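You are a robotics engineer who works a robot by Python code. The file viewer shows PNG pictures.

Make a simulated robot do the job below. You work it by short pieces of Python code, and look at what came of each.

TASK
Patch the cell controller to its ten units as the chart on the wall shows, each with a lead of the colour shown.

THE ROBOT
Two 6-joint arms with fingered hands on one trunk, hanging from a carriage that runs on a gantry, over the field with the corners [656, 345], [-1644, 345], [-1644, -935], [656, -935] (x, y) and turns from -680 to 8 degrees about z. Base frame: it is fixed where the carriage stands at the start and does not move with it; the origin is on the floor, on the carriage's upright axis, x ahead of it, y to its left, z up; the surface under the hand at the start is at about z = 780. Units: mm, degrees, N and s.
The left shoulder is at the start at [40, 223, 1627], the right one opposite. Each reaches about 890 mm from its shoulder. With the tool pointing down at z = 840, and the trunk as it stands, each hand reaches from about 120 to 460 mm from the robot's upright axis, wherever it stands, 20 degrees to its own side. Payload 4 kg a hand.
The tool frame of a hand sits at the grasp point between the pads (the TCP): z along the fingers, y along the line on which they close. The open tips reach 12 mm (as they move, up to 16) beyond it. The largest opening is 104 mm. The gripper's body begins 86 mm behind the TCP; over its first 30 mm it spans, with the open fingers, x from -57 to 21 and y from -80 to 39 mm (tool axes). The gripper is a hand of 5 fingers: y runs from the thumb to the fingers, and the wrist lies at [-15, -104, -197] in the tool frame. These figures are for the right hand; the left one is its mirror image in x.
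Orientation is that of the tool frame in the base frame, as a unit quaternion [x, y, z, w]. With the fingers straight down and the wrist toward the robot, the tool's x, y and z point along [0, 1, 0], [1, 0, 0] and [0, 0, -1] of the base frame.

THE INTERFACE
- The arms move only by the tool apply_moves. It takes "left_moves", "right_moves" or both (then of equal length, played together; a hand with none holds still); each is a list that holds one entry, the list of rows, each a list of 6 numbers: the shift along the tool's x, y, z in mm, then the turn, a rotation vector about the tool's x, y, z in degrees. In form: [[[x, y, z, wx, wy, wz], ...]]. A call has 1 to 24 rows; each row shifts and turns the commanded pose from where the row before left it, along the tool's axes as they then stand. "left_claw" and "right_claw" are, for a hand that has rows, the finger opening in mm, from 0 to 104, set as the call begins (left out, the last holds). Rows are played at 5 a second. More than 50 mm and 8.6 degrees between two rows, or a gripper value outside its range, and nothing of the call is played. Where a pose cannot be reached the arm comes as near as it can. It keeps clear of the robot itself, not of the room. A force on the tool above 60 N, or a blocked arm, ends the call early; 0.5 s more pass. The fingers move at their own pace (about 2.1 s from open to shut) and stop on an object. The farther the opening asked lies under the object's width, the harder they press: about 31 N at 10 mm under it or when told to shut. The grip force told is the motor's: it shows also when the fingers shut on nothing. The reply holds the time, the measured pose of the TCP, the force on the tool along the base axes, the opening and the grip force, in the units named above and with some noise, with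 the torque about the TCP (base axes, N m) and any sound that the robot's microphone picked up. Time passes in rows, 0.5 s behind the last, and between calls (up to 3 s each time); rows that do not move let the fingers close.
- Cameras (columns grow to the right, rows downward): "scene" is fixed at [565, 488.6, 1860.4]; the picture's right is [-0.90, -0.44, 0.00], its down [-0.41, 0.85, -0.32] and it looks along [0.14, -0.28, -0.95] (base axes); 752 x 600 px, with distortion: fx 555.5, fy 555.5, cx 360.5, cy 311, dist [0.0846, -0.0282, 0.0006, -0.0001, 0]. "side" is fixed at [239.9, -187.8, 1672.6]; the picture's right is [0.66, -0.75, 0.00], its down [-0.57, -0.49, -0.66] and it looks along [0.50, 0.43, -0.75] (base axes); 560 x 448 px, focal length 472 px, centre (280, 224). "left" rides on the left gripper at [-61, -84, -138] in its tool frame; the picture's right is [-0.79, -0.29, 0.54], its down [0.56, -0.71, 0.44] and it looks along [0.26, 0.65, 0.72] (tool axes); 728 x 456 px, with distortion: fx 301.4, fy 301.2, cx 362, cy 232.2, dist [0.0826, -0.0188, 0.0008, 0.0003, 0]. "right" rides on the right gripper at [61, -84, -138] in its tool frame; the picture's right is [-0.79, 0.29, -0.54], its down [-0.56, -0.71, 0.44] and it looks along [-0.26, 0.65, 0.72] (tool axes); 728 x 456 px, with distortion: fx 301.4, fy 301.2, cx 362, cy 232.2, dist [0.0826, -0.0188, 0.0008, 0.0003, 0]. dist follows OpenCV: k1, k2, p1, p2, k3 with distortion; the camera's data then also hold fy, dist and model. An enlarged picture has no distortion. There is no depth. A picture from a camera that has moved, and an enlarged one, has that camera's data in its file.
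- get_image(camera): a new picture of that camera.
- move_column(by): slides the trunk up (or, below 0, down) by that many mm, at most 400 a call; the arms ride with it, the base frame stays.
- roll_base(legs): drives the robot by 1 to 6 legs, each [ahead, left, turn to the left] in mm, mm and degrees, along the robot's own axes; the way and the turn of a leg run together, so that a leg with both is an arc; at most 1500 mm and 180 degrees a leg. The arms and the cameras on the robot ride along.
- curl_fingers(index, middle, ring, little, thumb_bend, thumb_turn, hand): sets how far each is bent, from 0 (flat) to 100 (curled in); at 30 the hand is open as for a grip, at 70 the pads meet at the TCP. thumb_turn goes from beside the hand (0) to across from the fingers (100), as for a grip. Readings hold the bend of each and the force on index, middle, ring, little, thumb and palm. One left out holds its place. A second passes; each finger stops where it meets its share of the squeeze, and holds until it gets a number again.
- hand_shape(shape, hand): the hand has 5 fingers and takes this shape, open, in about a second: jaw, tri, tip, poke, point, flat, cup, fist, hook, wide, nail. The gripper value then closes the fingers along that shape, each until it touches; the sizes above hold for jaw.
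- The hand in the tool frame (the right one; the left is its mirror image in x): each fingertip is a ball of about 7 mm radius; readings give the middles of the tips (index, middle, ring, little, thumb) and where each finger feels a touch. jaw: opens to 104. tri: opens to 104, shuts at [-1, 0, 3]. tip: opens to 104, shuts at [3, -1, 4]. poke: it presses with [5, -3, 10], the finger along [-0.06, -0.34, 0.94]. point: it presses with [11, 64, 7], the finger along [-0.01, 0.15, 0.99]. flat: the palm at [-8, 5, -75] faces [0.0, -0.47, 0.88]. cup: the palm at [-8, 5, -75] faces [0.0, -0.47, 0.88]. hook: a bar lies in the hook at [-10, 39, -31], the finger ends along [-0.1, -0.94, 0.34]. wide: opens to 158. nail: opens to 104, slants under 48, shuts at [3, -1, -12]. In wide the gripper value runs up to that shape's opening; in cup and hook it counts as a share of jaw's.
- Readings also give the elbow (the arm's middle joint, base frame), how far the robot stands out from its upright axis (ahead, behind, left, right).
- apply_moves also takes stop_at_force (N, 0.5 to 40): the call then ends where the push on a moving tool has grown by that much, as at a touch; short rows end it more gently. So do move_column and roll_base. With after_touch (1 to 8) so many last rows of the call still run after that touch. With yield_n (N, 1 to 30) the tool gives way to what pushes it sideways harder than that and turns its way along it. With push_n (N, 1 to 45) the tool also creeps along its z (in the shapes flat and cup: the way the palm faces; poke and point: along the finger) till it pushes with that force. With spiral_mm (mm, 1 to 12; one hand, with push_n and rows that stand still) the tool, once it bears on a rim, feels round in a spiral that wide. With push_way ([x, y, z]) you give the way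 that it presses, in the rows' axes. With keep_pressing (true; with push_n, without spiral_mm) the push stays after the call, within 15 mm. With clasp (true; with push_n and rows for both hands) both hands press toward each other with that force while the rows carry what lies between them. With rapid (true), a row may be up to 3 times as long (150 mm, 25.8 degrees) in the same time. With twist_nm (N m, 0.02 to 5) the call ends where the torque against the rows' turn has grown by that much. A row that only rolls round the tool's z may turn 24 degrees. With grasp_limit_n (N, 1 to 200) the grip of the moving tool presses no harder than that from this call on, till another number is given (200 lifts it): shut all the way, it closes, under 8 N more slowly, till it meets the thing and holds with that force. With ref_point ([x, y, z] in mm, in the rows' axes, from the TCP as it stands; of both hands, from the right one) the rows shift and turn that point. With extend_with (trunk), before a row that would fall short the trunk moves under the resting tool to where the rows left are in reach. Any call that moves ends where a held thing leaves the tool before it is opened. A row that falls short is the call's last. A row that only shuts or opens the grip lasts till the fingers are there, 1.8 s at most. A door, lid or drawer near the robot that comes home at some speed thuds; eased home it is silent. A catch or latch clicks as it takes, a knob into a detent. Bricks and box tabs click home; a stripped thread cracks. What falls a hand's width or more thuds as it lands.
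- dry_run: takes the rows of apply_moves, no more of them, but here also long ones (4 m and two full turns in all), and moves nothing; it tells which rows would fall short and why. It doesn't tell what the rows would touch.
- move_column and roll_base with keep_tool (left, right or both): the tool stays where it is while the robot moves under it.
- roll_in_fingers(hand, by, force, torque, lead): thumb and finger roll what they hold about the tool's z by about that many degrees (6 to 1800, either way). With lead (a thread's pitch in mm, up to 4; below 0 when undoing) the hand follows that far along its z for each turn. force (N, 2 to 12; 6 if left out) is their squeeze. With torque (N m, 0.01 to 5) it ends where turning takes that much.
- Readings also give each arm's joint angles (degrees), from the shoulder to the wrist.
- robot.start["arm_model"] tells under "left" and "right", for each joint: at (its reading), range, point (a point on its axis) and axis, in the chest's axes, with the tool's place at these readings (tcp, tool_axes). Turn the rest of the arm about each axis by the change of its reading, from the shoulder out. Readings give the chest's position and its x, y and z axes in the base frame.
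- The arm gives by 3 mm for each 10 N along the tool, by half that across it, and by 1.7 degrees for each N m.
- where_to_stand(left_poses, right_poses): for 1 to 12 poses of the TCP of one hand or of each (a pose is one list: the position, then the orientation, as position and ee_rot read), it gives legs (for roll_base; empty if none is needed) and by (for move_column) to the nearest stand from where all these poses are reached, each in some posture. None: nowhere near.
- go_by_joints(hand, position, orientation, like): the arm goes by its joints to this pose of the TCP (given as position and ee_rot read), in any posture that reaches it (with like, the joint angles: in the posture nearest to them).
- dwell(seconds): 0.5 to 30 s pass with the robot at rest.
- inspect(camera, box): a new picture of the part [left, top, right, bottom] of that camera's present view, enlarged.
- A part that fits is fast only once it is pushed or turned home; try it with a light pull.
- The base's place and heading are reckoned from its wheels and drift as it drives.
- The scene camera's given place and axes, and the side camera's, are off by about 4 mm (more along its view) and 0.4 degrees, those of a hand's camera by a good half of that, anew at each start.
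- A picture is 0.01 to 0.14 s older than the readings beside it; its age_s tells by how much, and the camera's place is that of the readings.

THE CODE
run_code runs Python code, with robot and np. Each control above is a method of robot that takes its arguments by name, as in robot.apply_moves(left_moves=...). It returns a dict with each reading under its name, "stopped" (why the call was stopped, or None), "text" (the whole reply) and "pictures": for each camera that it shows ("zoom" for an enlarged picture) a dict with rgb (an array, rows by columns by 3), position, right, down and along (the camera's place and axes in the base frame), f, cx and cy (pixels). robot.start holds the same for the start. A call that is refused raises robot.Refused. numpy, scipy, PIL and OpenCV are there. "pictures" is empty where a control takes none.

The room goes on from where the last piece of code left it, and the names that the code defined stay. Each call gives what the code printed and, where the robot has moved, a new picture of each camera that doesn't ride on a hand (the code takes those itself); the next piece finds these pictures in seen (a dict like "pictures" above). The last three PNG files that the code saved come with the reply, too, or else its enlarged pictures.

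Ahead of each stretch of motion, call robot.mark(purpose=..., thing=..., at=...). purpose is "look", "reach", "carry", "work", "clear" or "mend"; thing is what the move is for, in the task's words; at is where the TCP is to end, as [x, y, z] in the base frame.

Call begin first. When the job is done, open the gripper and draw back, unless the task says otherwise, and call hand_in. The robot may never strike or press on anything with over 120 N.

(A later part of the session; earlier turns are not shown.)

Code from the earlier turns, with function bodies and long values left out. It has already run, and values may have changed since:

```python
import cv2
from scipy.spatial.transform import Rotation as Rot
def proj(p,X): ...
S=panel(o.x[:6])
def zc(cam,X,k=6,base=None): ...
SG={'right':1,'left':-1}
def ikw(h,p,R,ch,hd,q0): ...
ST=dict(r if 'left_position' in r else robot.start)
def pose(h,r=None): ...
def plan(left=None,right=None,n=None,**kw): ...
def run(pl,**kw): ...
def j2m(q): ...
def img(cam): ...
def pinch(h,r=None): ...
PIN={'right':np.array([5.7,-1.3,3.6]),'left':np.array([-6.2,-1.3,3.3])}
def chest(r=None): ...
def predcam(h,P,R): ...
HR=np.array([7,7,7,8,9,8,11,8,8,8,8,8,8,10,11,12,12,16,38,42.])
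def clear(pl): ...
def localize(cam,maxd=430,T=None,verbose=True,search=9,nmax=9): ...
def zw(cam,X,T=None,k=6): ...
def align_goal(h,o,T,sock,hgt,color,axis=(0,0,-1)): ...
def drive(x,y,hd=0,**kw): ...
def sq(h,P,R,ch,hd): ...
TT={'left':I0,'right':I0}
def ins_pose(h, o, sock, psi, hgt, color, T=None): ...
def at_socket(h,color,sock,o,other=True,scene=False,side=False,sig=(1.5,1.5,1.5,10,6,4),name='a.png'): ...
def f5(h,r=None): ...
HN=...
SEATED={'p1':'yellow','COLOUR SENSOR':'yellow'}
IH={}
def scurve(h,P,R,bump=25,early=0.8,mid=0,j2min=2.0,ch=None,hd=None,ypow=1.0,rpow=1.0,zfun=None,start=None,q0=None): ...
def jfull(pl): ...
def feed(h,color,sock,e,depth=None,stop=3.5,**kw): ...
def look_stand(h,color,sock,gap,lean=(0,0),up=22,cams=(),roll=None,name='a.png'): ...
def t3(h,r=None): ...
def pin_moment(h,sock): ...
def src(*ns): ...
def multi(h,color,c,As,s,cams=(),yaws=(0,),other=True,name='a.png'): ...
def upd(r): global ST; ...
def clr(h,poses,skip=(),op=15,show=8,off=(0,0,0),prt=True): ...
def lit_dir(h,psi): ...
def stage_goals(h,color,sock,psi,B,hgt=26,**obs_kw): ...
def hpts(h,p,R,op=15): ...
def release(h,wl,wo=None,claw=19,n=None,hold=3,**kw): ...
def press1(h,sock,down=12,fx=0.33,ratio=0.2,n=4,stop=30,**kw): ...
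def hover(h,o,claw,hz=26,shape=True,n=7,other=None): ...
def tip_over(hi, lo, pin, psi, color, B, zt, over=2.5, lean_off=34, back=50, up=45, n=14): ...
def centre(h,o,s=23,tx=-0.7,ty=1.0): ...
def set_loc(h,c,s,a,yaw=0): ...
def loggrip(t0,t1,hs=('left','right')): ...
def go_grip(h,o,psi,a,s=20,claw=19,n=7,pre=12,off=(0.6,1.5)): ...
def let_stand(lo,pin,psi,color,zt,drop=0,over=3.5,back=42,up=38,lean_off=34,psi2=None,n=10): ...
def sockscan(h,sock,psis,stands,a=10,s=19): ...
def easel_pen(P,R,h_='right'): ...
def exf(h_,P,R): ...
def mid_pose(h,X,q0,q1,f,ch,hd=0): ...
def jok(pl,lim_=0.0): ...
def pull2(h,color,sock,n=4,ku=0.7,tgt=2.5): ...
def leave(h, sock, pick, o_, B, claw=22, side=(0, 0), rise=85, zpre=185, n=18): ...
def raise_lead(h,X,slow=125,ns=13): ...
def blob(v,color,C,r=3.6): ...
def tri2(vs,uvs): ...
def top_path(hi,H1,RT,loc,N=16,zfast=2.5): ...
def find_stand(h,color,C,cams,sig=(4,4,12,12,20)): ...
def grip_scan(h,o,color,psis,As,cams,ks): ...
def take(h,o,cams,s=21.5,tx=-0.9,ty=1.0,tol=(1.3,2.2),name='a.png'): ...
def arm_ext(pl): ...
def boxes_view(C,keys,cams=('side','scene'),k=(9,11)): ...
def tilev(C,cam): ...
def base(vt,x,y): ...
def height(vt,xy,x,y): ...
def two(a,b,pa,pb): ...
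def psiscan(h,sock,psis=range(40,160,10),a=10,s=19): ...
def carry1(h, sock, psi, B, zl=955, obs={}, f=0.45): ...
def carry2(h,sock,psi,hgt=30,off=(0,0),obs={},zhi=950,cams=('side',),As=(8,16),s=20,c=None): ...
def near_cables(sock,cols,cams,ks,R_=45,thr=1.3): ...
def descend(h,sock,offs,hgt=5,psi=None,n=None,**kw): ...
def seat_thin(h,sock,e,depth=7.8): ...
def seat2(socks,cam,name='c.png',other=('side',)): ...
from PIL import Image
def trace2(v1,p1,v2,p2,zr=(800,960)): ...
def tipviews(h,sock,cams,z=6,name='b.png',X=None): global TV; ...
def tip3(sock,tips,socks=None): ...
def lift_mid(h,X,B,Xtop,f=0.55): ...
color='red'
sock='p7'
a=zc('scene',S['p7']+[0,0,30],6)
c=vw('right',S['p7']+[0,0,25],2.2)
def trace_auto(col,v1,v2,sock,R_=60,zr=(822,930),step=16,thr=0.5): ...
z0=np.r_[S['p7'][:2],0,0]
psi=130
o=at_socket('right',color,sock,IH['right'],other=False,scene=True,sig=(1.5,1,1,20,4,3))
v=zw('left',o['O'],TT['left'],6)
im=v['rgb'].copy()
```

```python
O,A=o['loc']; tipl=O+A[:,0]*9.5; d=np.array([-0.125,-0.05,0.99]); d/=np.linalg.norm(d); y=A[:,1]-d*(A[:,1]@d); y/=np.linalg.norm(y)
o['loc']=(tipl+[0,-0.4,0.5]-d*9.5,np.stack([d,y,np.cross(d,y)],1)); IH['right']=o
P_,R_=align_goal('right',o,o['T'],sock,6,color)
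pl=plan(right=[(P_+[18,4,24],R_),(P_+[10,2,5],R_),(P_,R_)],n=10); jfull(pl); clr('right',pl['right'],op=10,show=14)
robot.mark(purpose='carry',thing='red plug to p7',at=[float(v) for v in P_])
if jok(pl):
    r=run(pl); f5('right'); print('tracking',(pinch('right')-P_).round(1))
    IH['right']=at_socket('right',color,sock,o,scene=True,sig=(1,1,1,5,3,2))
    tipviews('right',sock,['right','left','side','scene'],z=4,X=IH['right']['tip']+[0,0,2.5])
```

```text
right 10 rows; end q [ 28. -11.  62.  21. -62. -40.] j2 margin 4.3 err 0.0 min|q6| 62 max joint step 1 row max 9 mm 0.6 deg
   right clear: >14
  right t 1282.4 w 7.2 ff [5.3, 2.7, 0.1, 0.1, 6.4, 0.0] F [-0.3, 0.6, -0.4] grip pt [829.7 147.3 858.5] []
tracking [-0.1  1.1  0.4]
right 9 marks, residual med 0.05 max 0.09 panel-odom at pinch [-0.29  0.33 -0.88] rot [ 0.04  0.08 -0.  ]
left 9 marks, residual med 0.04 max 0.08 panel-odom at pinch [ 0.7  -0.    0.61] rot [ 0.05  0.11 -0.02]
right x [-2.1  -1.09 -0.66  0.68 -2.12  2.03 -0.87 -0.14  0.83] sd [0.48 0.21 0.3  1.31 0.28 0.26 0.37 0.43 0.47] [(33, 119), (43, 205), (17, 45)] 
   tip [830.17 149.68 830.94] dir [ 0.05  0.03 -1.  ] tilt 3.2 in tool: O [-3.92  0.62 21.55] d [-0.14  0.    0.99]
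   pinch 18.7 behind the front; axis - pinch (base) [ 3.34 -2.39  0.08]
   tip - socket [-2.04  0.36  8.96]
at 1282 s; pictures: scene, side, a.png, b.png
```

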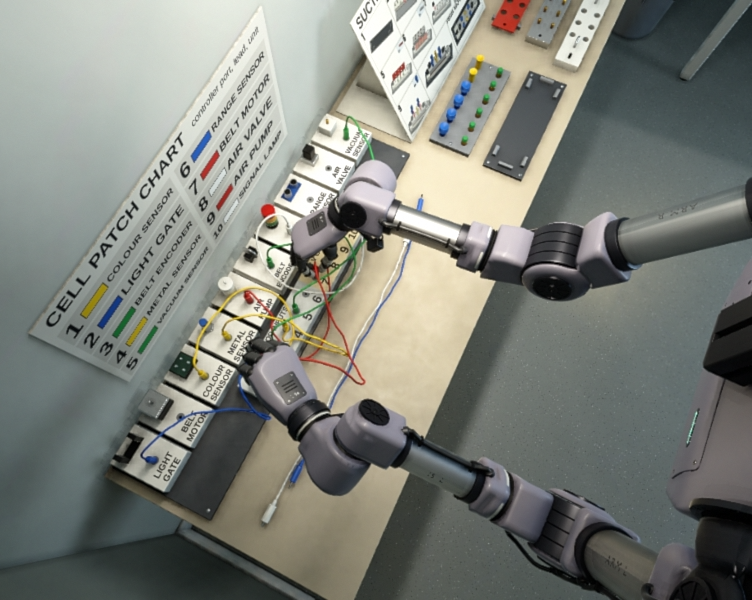

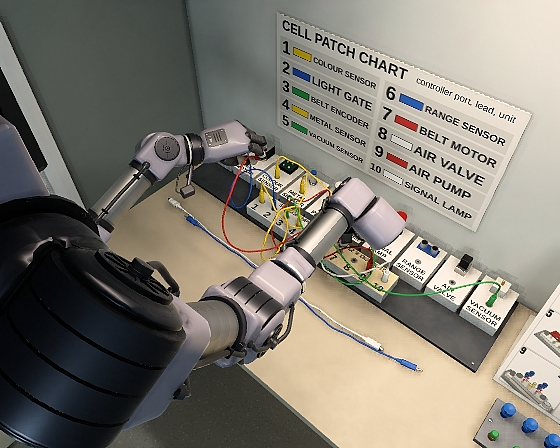

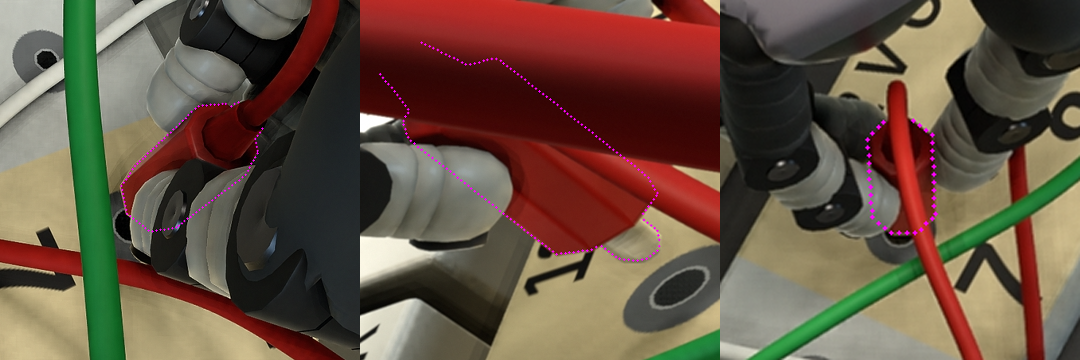

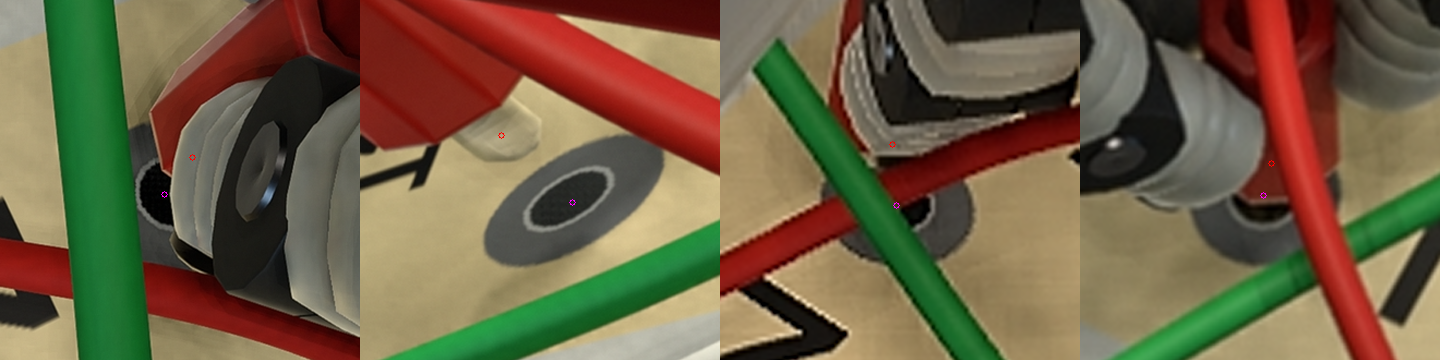

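```python
e=np.array([-1.5,-0.2,8.5])
e=feed('right',color,sock,e,depth=5,stop=3,scene=True); t3('right')
tipviews('right',sock,['right','left','side','scene'],z=4)
```

```text
right t 1284.5 w 8.9 ff 2.2 2.4 F [0.9, -0.5, 2.0] tips [[6.2, 11.0, 5.2], [0.1, -11.9, 3.8]]  I off(up-side,axial) [ 2.9 -0. ] T off(up-side,axial) [ 1.5 -0. ] pinch [824.4 152.6 849.3] stopped in row 6 (right hand): the force on the tool changed by as much as was asked; the commanded pose now lies on the row's line, as far along as the tool got 
   moved [  0.4  -0.1 -10.1]
right 10 marks, residual med 0.04 max 0.09 panel-odom at pinch [-0.13  0.67 -0.7 ] rot [0.04 0.25 0.02]
left 9 marks, residual med 0.02 max 0.05 panel-odom at pinch [ 0.9  -0.14  0.88] rot [0.07 0.11 0.  ]
right x [ 0.3  -0.23 -0.29 -4.16 -4.76 -2.73  0.15  0.43  0.2 ] sd [0.52 0.21 0.32 0.89 0.22 0.2  0.38 0.35 0.49] [(38, 116), (71, 194), (16, 44)] 
   tip [832.93 148.44 820.17] dir [ 0.1  -0.04 -0.99] tilt 6.4 in tool: O [-5.45  0.4  21.57] d [-0.23  0.01  0.97]
   pinch 18.6 behind the front; axis - pinch (base) [ 3.38 -2.96  0.48]
   tip - socket [ 0.71 -0.88 -1.81]
   tips [[6.2, 11.0, 5.2], [-10.1, 8.8, 3.7], [0.1, -11.9, 3.8]] touch [[3.6, 7.1, 3.7], [-6.0, 5.7, 7.7], [-1.2, -6.0, 3.3]] tq [-0.01, -0.03, -0.02]
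at 1285 s; pictures: scene, side, a.png, b.png
```

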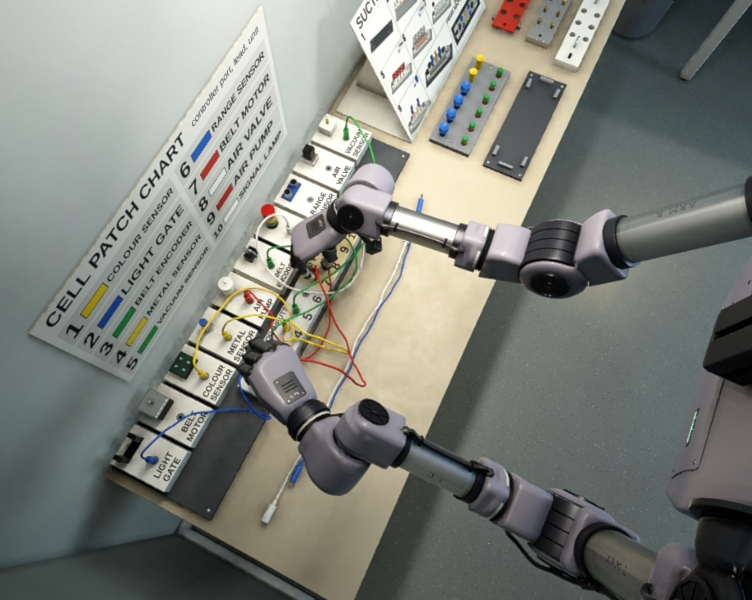

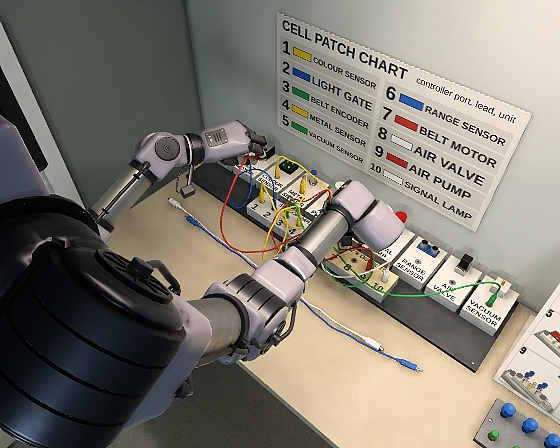

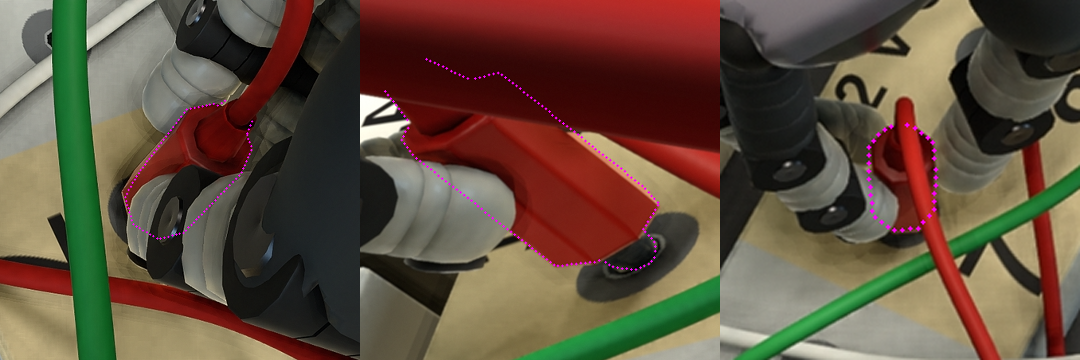

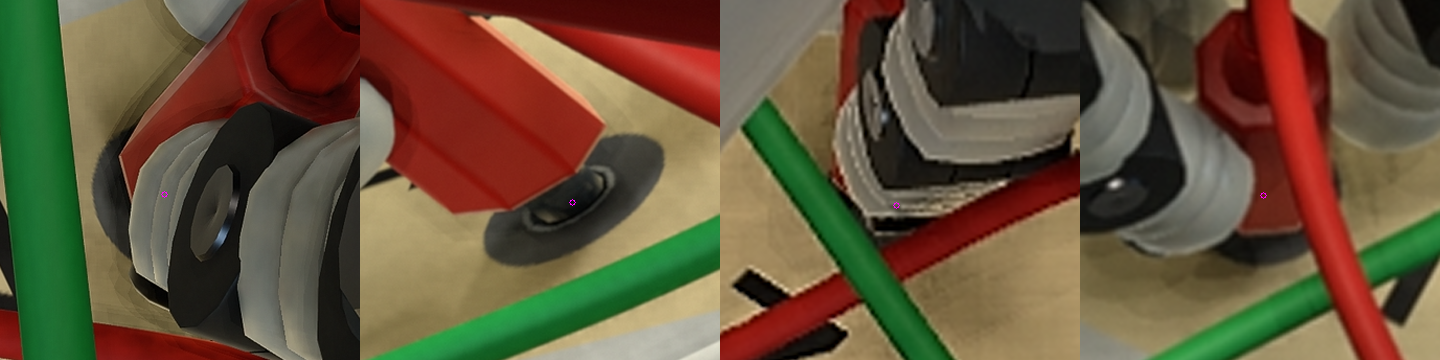

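```python
robot.mark(purpose='work',thing='press red plug home in p7',at=[float(v) for v in pose('right')[0]-[0,0,8]])
r=upd(robot.curl_fingers(hand='right',index=71,middle=71.5,thumb_bend=71.1,thumb_turn=100)); f5('right'); t3('right')
o=look_stand('right',color,sock,7.0,lean=(-4,1),up=19,cams=('scene',)); print(pin_moment('right',sock))
```

```text
right t 1285.6 w 6.6 ff [7.2, 14.0, 0.1, 0.0, 15.9, 0.0] F [2.9, -0.6, 0.9] grip pt [829.6 146.2 849.3] []
   tips [[5.9, 10.1, 4.6], [-10.0, 8.3, 3.7], [0.9, -9.8, 4.6]] touch [[3.7, 6.9, 4.3], [-6.0, 5.9, 10.5], [-0.9, -4.9, 4.3]] tq [0.0, -0.07, -0.02]
   p7 gap 7.7 lean (x,y) [-4.1 -1.1] roll 31 sd [0.31 0.19 0.18] [(52, 117), (52, 202), (24, 44)]
   plug axis - grip centre [ 1.   1.3 -1.5] in tool [0.1 1.5 1.6]
(array([21.34, 36.35]), array([-1.16,  0.68,  0.  ]))
at 1286 s; pictures: scene, side, a.png
```

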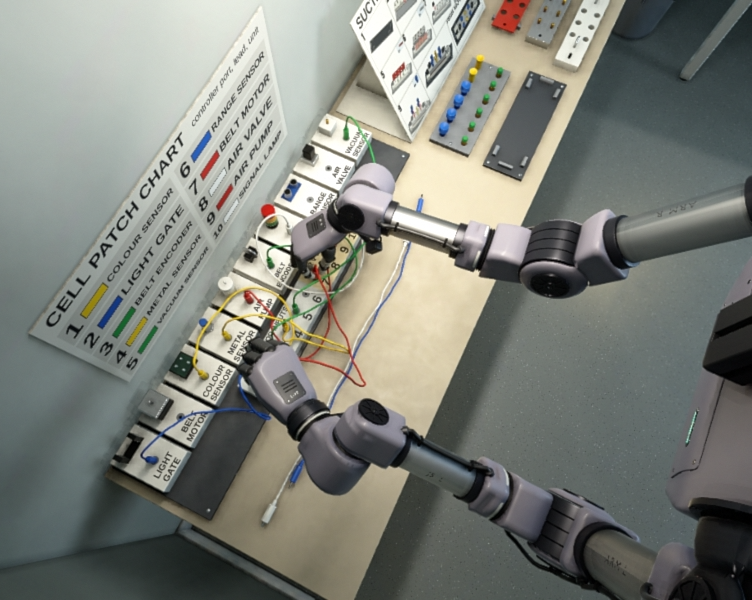

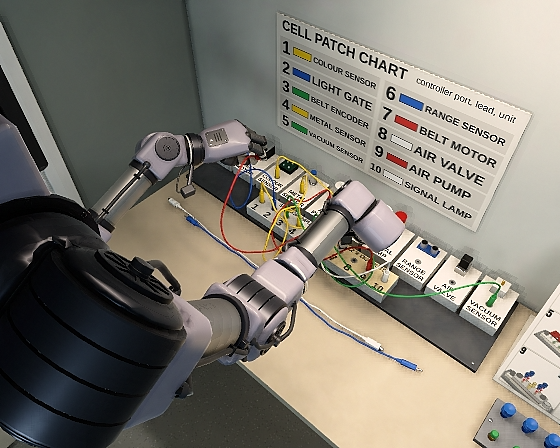

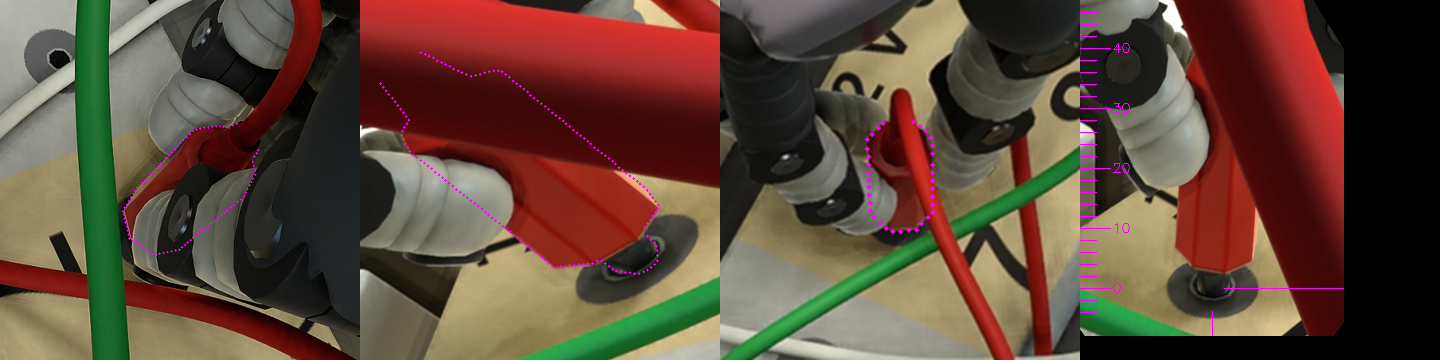

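```python
ok=press1('right',sock,8,fx=.12,ratio=.05,n=4); print(ok)
o=look_stand('right',color,sock,4.0,lean=(-1,0),up=19,cams=('scene',))
```

```text
right t 1286.8 w 6.2 ff [8.4, 12.4, 0.0, 0.1, 17.7, 0.0] F [0.9, 0.6, 11.0] grip pt [831.4 147.  845.7] []
   tips [[6.6, 11.3, 4.7], [-10.0, 8.3, 3.7], [0.9, -9.8, 4.6]] touch [[4.0, 7.8, 3.0], [-6.5, 4.4, 9.7], [-1.7, -4.9, 3.9]] tq [0.04, -0.02, -0.02]
   side [-1.3  0.5  0. ]
False
   p7 gap 4.2 lean (x,y) [-0.7 -1.8] roll 40 sd [0.3  0.22 0.21] [(28, 119), (48, 206), (19, 45)]
   plug axis - grip centre [ 2.1 -0.2 -1. ] in tool [-1.7  1.4  0.9]
at 1287 s; pictures: scene, side, a.png
```

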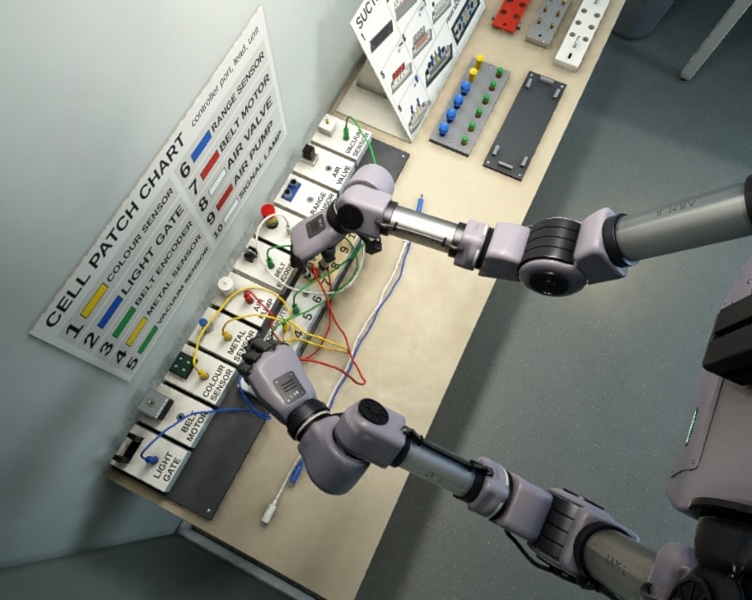

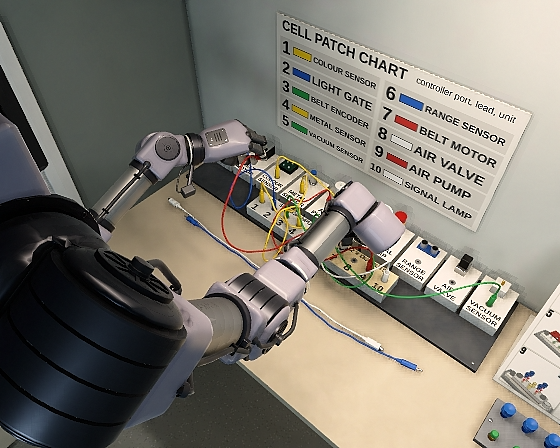

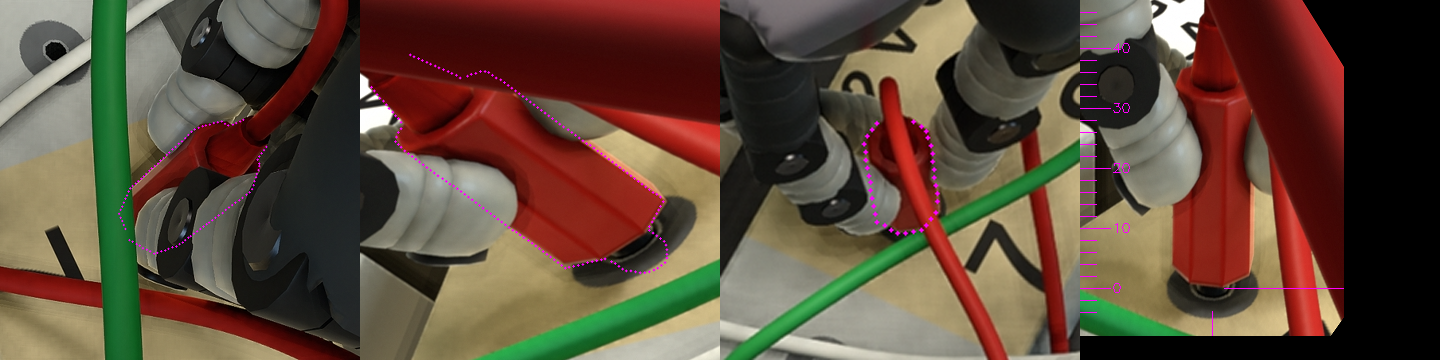

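```python
ok=press1('right',sock,7,fx=.28,ratio=.05,n=4); print(ok)
o=look_stand('right',color,sock,1.0,lean=(0,0),up=19,cams=('scene',))
```

```text
right t 1287.7 w 6.2 ff [9.0, 13.0, 0.1, 0.1, 18.2, 0.0] F [1.7, 0.6, 13.2] grip pt [831.9 146.  840. ] ['heard: snap']
   tips [[6.6, 11.3, 4.7], [-10.0, 8.3, 3.7], [-0.6, -9.0, 4.5]] touch [[4.0, 6.9, 4.1], [-6.0, 4.6, 8.7], [-0.6, -4.4, 3.8]] tq [0.03, -0.03, -0.05]
   side [-2.4  0.1  0. ]
True
   p7 gap 0.1 lean (x,y) [ 0.3 -1.3] roll 35 sd [0.3  0.21 0.21] [(32, 118), (63, 207), (16, 45)]
   plug axis - grip centre [0.5 2.6 2.2] in tool [ 1.9  2.2 -1.8]
at 1288 s; pictures: scene, side, a.png
```

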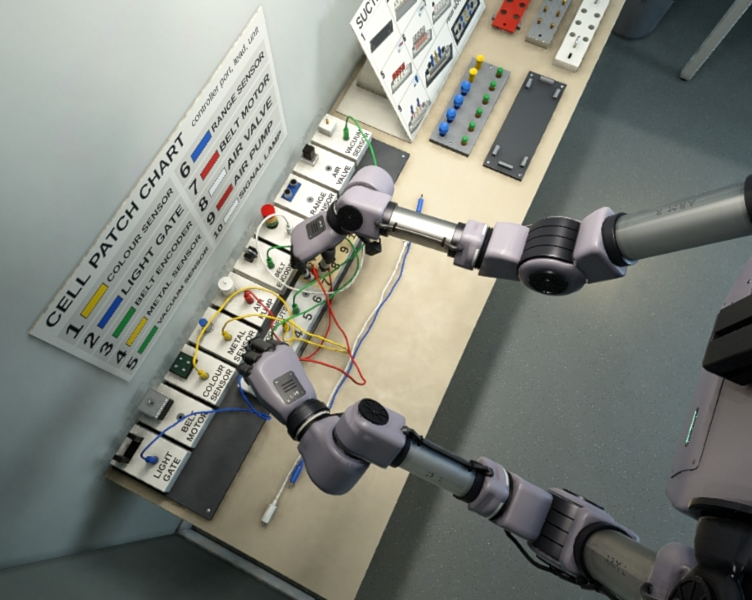

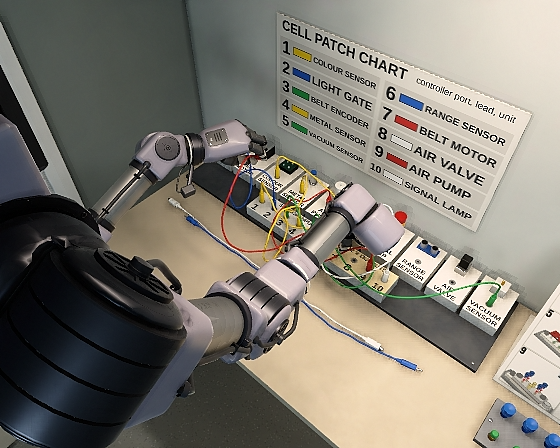

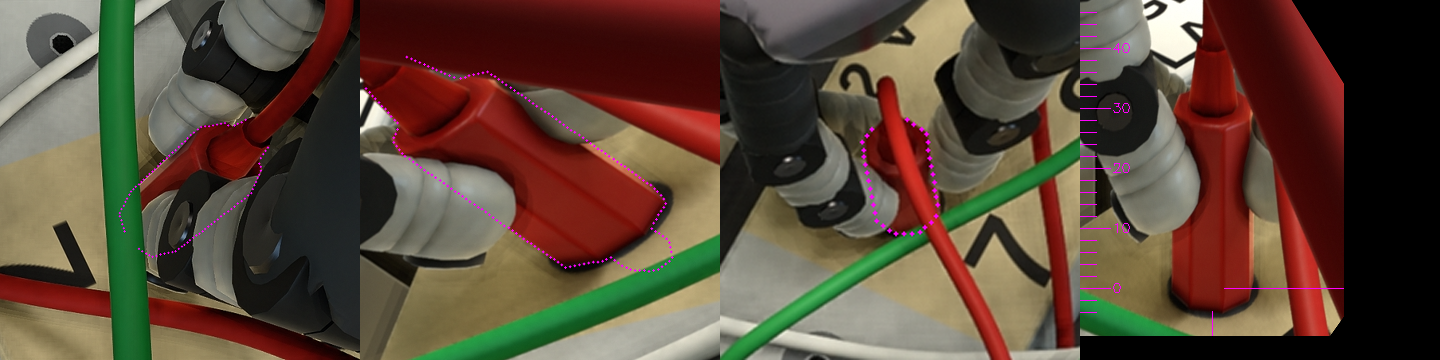

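```python
f=pull2('right',color,sock,tgt=2.0); o=look_stand('right',color,sock,0.3,up=19,cams=('scene',))
SEATED['p7']='red'; HOLD={'left'}
C=np.array([955,503,840.]); a=zc('scene',C,6); Image.fromarray(a['rgb']).save('b.png')
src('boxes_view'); print(list(zip(HN,HR)))
```

```text
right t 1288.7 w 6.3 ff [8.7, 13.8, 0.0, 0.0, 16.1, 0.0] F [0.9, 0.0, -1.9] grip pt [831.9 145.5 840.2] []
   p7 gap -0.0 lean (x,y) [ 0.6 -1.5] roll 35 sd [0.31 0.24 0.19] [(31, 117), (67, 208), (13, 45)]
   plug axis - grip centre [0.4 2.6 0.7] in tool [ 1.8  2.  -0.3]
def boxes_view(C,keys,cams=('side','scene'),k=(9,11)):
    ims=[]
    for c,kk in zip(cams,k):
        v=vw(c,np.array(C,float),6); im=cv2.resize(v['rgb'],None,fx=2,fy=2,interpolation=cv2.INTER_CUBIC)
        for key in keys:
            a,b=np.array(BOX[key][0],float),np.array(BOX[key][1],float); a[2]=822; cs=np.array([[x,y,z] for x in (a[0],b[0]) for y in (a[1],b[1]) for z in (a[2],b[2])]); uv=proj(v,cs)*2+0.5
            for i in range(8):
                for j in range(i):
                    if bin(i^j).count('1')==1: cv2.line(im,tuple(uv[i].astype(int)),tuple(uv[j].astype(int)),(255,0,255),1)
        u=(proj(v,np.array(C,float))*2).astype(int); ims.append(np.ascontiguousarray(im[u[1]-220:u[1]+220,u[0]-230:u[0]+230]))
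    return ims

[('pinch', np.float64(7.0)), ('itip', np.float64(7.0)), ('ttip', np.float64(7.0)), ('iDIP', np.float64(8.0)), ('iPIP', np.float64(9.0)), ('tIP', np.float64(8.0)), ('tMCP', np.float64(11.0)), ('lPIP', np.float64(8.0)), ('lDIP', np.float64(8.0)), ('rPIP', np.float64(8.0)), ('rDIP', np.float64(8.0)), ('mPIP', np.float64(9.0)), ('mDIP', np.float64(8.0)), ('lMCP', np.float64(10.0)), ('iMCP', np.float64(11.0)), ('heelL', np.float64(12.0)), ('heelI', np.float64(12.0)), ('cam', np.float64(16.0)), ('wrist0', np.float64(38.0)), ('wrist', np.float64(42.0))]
at 1289 s; pictures: scene, side, a.png, b.png
```

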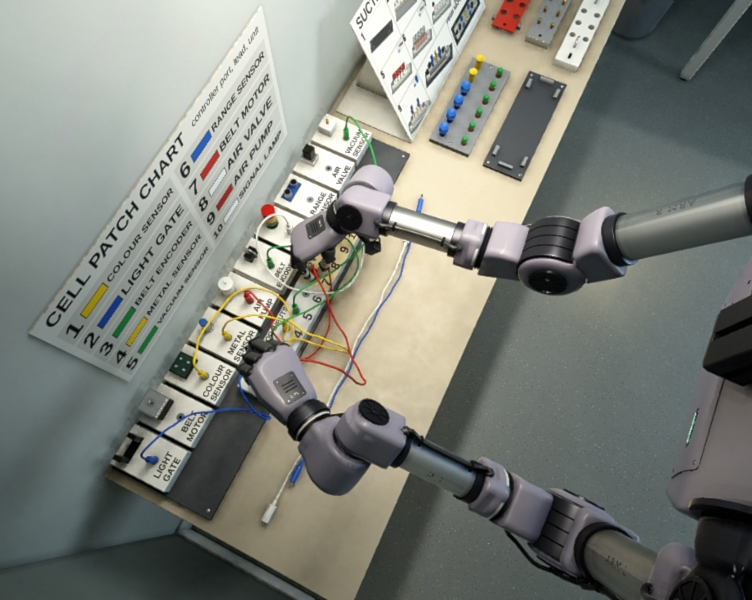

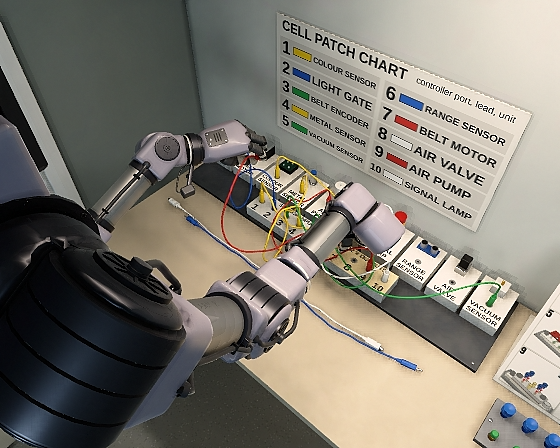

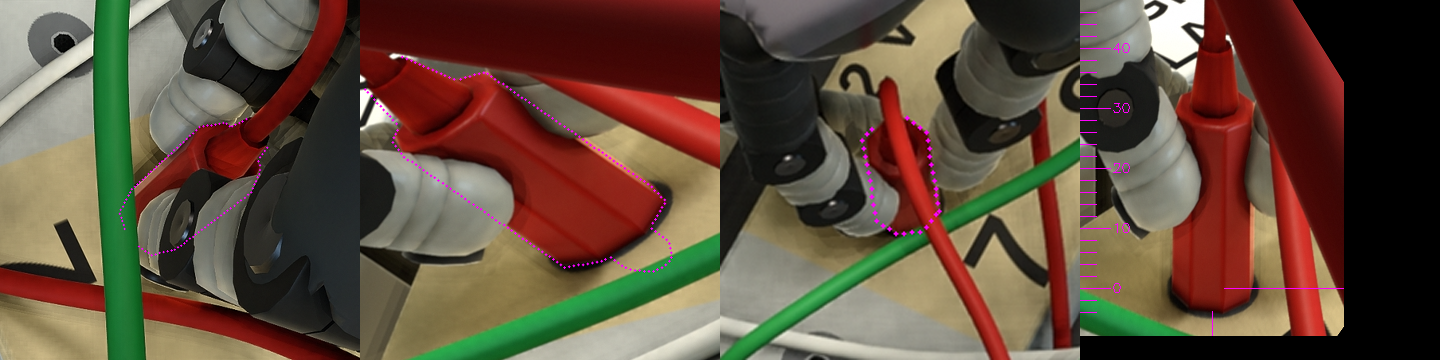

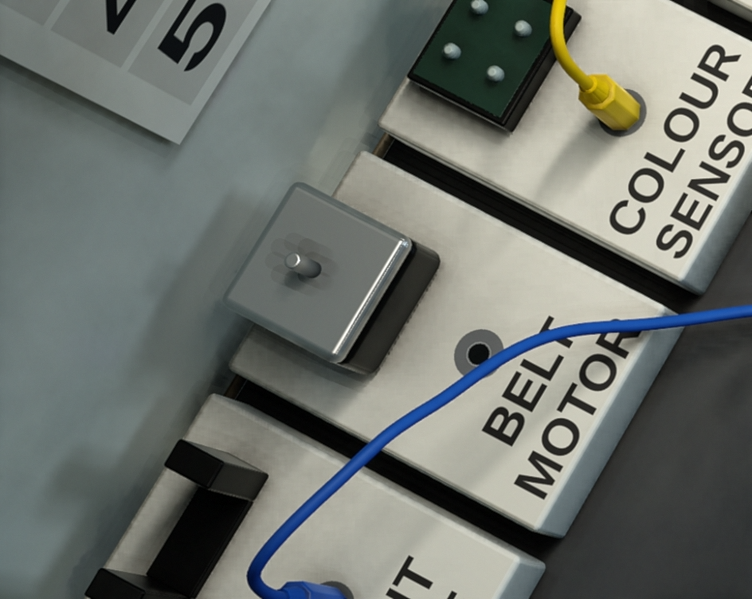

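```python
sock='BELT MOTOR'; h='left'
for psi_ in (5,12,18,24,30,36):
    P_,R_=ins_pose('left',IH['left'],sock,psi_,0,color); p_=P_-R_@PIN['left']; print(psi_,end=' ')
    clr('left',[(p_+[0,0,dz],R_) for dz in (-11,-5,0,10,30)],op=10,show=18,skip=('units',))
    print('     ',[(B_,sq('left',P_-[0,0,10],R_,np.array([B_[0],B_[1],1392.]),0),sq('left',P_+[0,0,70],R_,np.array([B_[0],B_[1],1392.]),0)) for B_ in ((310,200),(330,170))])
print(ST['left_fingertips'])
```

```text
5    left clear: dMOT/iDIP 11 @0
      [((310, 200), '[ 30  -7  40 -55 -64 115] e0 j8', '[ 27  -9  59 -51 -75 101] e0 j6'), ((330, 170), '[ 25  -5  48 -51 -64 111] e0 j9', '[ 23  -6  66 -48 -75  98] e0 j7')]
12    left clear: dMOT/iDIP 9 @0
      [((310, 200), '[ 26  -7  46 -53 -60 108] e0 j8', '[ 25  -8  64 -49 -71  94] e0 j5'), ((330, 170), '[ 22  -4  53 -49 -60 103] e0 j9', '[ 21  -5  70 -45 -71  91] e0 j7')]
18    left clear: dMOT/iDIP 7 @0
      [((310, 200), '[ 24  -6  50 -51 -56 101] e0 j7', '[ 23  -7  68 -46 -68  87] e0 j5'), ((330, 170), '[ 20  -3  57 -47 -57  97] e0 j9', '[ 19  -4  74 -42 -68  85] e0 j7')]
24    left clear: dMOT/iDIP 6 @0
      [((310, 200), '[ 22  -5  53 -48 -53  94] e0 j8', '[ 21  -7  71 -42 -65  81] e0 j6'), ((330, 170), '[ 18  -2  60 -43 -53  90] e0 j9', '[ 18  -3  76 -38 -66  78] e0 j8')]
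30    left clear: dMOT/iDIP 5 @0
      [((310, 200), '[ 20  -4  56 -44 -49  86] e0 j8', '[ 20  -5  74 -38 -62  74] e0 j6'), ((330, 170), '[ 17  -1  62 -39 -50  83] e0 j10', '[ 16  -2  79 -34 -63  71] e0 j9')]
36    left clear: dMOT/iDIP 4 @0, dLG/mPIP 18 @0
      [((310, 200), '[ 19  -3  59 -39 -46  78] e0 j9', '[ 18  -4  76 -33 -60  67] e0 j7'), ((330, 170), '[ 15   0  65 -34 -47  75] e0 j11', '[ 15   0  81 -28 -61  65] e0 j11')]
[[-5.9, 9.5, 5.1], [9.4, 9.1, 4.3], [26.1, -6.4, -55.0], [42.3, -10.1, -62.9], [-0.3, -10.0, 2.2]]
at 1289 s; pictures: none, as the robot has not moved
```

```python
B=(310,205); psi=20
G,QG,chB=stage_goals('left',color,sock,psi,B,hgt=30,zmin=990,xmax=790)
ch,hd=chest(); dB=chB-ch
gL=(G['left'][0]-dB+[-12,-8,68],G['left'][1]); gR=(G['right'][0]-dB,G['right'][1]); print(gL[0].round(0),gR[0].round(0))
P=pinch('right'); R=pose('right')[1]
w=[(P+[0,1,14],R),(P+[3,2,50],R),(P+[8,2,112],R)]; w+=scurve('right',*gR,bump=28,start=w[-1])[2:]
pl=release('right',w,scurve('left',*gL,bump=12),n=18); jfull(pl); clear(pl); clr('right',pl['right'],op=17,show=20,skip=('p7',)); clr('left',pl['left'],op=11,show=40); arm_ext(pl)
plB={k:[(p+dB,R_) for p,R_ in pl[k][-1:]] for k in pl}; clear(plB); clr('right',plB['right'],op=17,show=50); clr('left',plB['left'],op=11,show=60)
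for k in pl: print(k,[(p+R_@PIN[k]).round(0).astype(int).tolist() for p,R_ in pl[k]][::2])
```

```text
left BELT MOTOR [929. 498. 884.] [ 22  -7  61 -47 -61  92] e0 j6 seated [ 24  -6  49 -51 -54 100] e0 j7
observer right [  6.  -9.  96.  85. -70. -73.] pinch [ 791.  257. 1025.] cam [ 687.  121. 1030.] wrist [ 757.   88. 1039.] uv [256. 403.] dist 487 pin dir [ 0.63  0.59 -0.51] cost 4.3
[834. 509. 952.] [ 709.  276. 1025.]
  right 21 rows; end q [  6.  -9.  96.  85. -70. -73.] j2 margin 2.0 err 0.0 min|q6| 59 max joint step 6 row max 27 mm 4.9 deg
  left 21 rows; end q [ 21. -10.  76. -46. -71.  81.] j2 margin 2.0 err 0.0 min|q6| 29 max joint step 11 row max 18 mm 5.4 deg
  right lowest 834 lowest over panel 834 max x 901 y -26..290
  left lowest 944 lowest over panel 944 max x 849 y 338..568
  hands apart 115; pinch distance max 321
   right clear: ctrl/ttip 12 @0
   left clear: >40
   right arm y 1..107 x max 800
   left arm y 377..468 x max 746
  right lowest 991 lowest over panel 1018 max x 846 y -5..270
  left lowest 944 lowest over panel 944 max x 932 y 363..544
  hands apart 115; pinch distance max 276
   right clear: >50
   left clear: >60
right [[826, 151, 841], [826, 151, 841], [828, 153, 879], [833, 153, 933], [825, 159, 971], [803, 171, 995], [783, 188, 1010], [763, 212, 1019], [743, 239, 1024], [724, 262, 1025], [709, 276, 1025]]
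left [[802, 367, 990], [805, 398, 991], [808, 429, 990], [812, 453, 988], [815, 468, 985], [818, 479, 981], [822, 490, 976], [825, 500, 970], [828, 508, 963], [832, 509, 957], [834, 509, 952]]
at 1289 s; pictures: none, as the robot has not moved
```

```python
robot.mark(purpose='carry',thing='red plug to BELT MOTOR',at=[float(v) for v in G['left'][0]])
if jok(pl):
    r=run(pl,right_claw=24); f5('left'); f5('right')
    if not r['stopped'] and np.linalg.norm(r['left_force'])<2.5 and np.linalg.norm(r['right_force'])<2.5:
        r=drive(*B); f5('left'); f5('right')
for h_ in SG: TT[h_]=localize(h_,T=TT[h_]) or TT[h_]
O,A=IH['left']['loc']; c=O-A[:,0]*(O[2]-3.5)/A[2,0]
o=multi('left',color,c,(11,17),21.5,cams=(),yaws=(-5,3)); o['T']=TT['left']; print('tip - socket',o['tip']-S[sock])
Image.fromarray(img('left')['rgb']).save('b.png'); Image.fromarray(img('right')['rgb']).save('c.png')
```

```text
left t 1293.4 w 6.5 ff [3.6, 4.1, 0.0, 0.0, 5.9, 0.0] F [0.9, 1.3, 0.3] grip pt [825.  513.3 949.5] []
  right t 1293.4 w 25.3 ff [0.0, 0.0, 0.0, 0.0, 0.1, 0.1] F [0.7, -0.2, 0.1] grip pt [ 717.3  274.2 1027.5] []
  left t 1294.8 w 6.5 ff [3.5, 3.9, 0.1, 0.0, 6.0, 0.0] F [0.0, 0.1, -1.3] grip pt [910.6 492.1 950.9] []
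  right t 1294.8 w 25.3 ff [0.1, 0.0, 0.0, 0.1, 0.1, 0.0] F [0.0, -0.1, 0.2] grip pt [ 799.5  254.7 1026.6] []
right only 2 marks
left 4 marks, residual med 0.02 max 0.04 panel-odom at pinch [ 2.81 -2.27  2.56] rot [ 0.04 -0.06 -0.11]
left x [ 0.48  0.59 -4.06 -9.27  4.03 -7.71  0.43 -0.2  -0.16] sd [0.85 0.54 0.22 1.83 0.27 0.85 0.5  0.68 0.65] [(45, 123), (51, 128)] 
   tip [912.63 492.67 922.04] dir [ 0.01 -0.04 -1.  ] tilt 2.1 in tool: O [10.53  0.34 23.9 ] d [ 0.26 -0.12  0.96]
   a=15 yaw -7 tips behind front [23.3 20.1 22.4] tips off axis [11.  -4.   4.8]
tip - socket [-11.22 -10.47  99.85]
at 1295 s; pictures: scene, side, a.png, b.png, c.png
```

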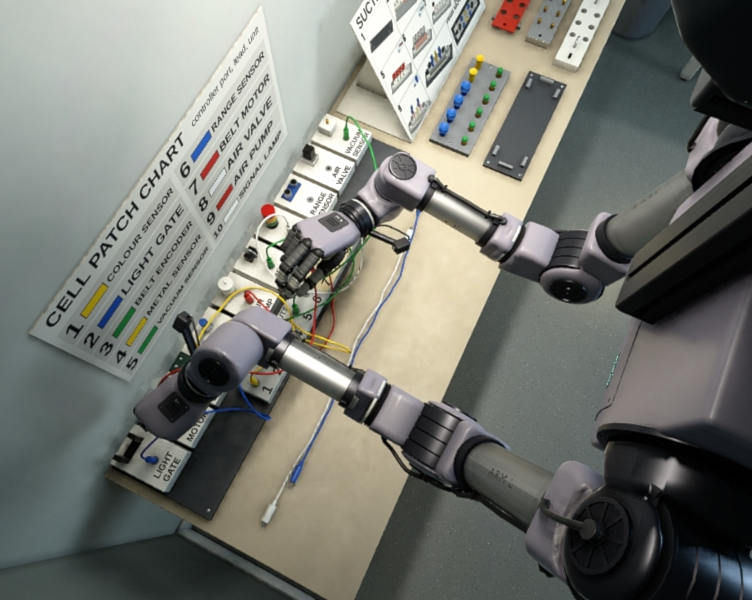

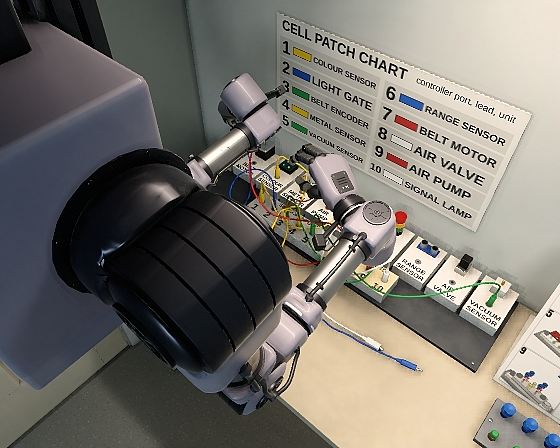

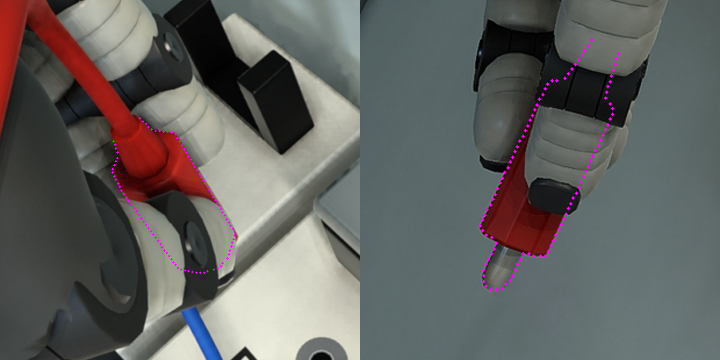

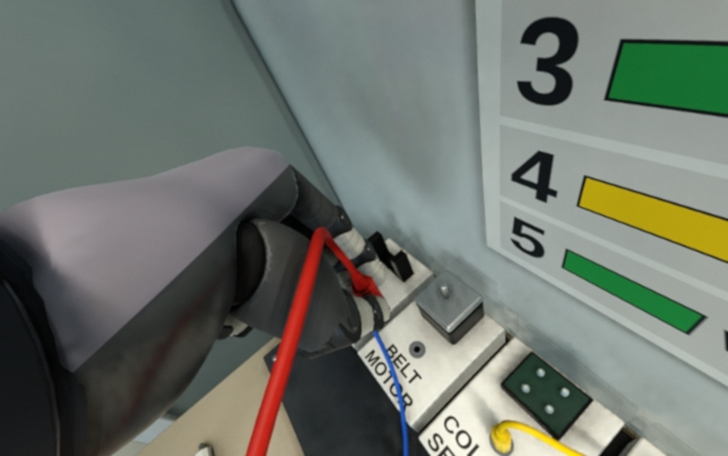

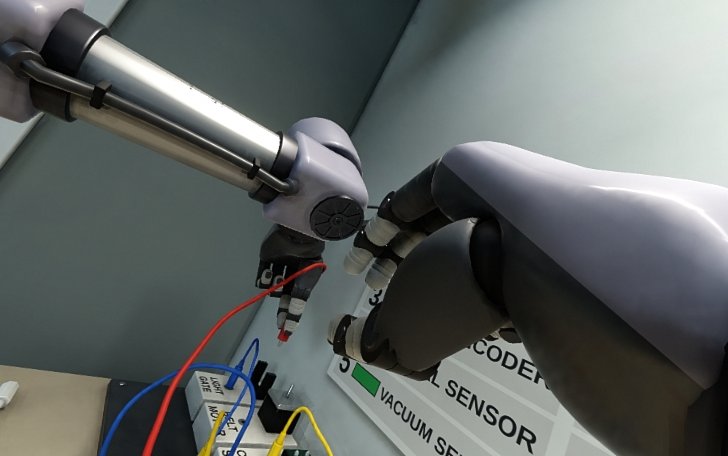

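```python
set_loc('left',(1.2,1.5),22,15,yaw=-4); o=IH['left']
P_,R_=ins_pose('left',o,sock,20,9,color)
cR=predcam('right',pinch('right'),pose('right')[1]); best=None
for ang in (12,9,6):
    Rr=Rot.from_rotvec(-cR['right']*np.radians(ang)).as_matrix()@pose('right')[1]
    for dP in ([0,0,-25],[5,-8,-25],[10,-15,-25]):
        Pr=pinch('right')+dP; c2=predcam('right',Pr,Rr); q,e_,m=ikw('right',Pr-Rr@PIN['right'],Rr,*chest(),ST['right_joint angles']); print(ang,dP,proj(c2,S[sock]).round(0),c2['position'].round(0),'j%.1f e%.1f'%(j2m(q),e_))
        if best is None and j2m(q)>1.5 and e_<0.5: best=(Pr,Rr)
pl=plan(left=[(P_+[-6,-3,45],R_),(P_+[-2,-1,12],R_),(P_,R_)],right=[best],n=10); jfull(pl); clear(pl); clr('left',pl['left'],op=10,show=20); clr('right',pl['right'],op=17,show=60)
```

```text
12 [0, 0, -25] [265. 348.] [ 678.  134. 1039.] j-2.4 e0.0
12 [5, -8, -25] [260. 345.] [ 683.  126. 1039.] j-0.8 e0.0
12 [10, -15, -25] [255. 342.] [ 688.  119. 1039.] j0.5 e0.0
9 [0, 0, -25] [263. 361.] [ 680.  130. 1031.] j-0.7 e0.0
9 [5, -8, -25] [258. 357.] [ 685.  122. 1031.] j0.8 e0.0
9 [10, -15, -25] [253. 354.] [ 690.  115. 1031.] j2.1 e0.0
6 [0, 0, -25] [261. 374.] [ 682.  127. 1023.] j0.8 e0.0
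6 [5, -8, -25] [256. 370.] [ 687.  119. 1023.] j2.3 e0.0
6 [10, -15, -25] [251. 367.] [ 692.  112. 1023.] j3.5 e0.0
  left 10 rows; end q [ 23.  -6.  56. -50. -58.  95.] j2 margin 2.7 err 0.0 min|q6| 58 max joint step 3 row max 10 mm 0.4 deg
  right 10 rows; end q [  6.  -9.  98.  74. -68. -67.] j2 margin 2.1 err 0.0 min|q6| 68 max joint step 1 row max 3 mm 1.0 deg
  left lowest 854 lowest over panel 854 max x 941 y 363..554
  right lowest 985 lowest over panel 985 max x 856 y -13..269
  hands apart 113; pinch distance max 322
   left clear: dMOT/itip 14 @9
   right clear: >60
at 1295 s; pictures: none, as the robot has not moved
```

```python
robot.mark(purpose='carry',thing='red plug to BELT MOTOR',at=[float(v) for v in P_])
if jok(pl):
    r=run(pl); f5('left'); print('tracking',(pinch('left')-P_).round(1))
    localize.__defaults__=(600,)+localize.__defaults__[1:]
    IH['left']=at_socket('left',color,sock,o,sig=(1,1,1,20,3,2))
    tipviews('left',sock,['left','right','side','scene'],z=5,X=IH['left']['tip']+[0,0,2.5])
```

```text
left t 1297.2 w 6.5 ff [3.7, 4.0, 0.0, 0.0, 6.0, 0.0] F [0.3, -0.5, -0.2] grip pt [918.  505.  858.8] []
tracking [-1.3  1.2 -0.8]
left only 1 marks
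right 7 marks, residual med 0.04 max 0.05 panel-odom at pinch [0.94 1.75 2.49] rot [ 0.03 -0.09 -0.02]
left x [-1.68  1.55 -1.09 -7.63 -0.08 -0.5  -0.05  0.4   0.62] sd [0.61 0.53 0.14 1.8  0.37 1.27 0.45 0.6  0.49] [(44, 119), (21, 116)] 
   tip [921.93 506.24 832.64] dir [-0.   -0.01 -1.  ] tilt 0.7 in tool: O [ 7.51  0.81 22.88] d [ 0.26 -0.11  0.96]
   pinch 21.1 behind the front; axis - pinch (base) [-3.78  5.03 -0.05]
   tip - socket [-1.92  3.09 10.46]
at 1297 s; pictures: scene, side, a.png, b.png
```

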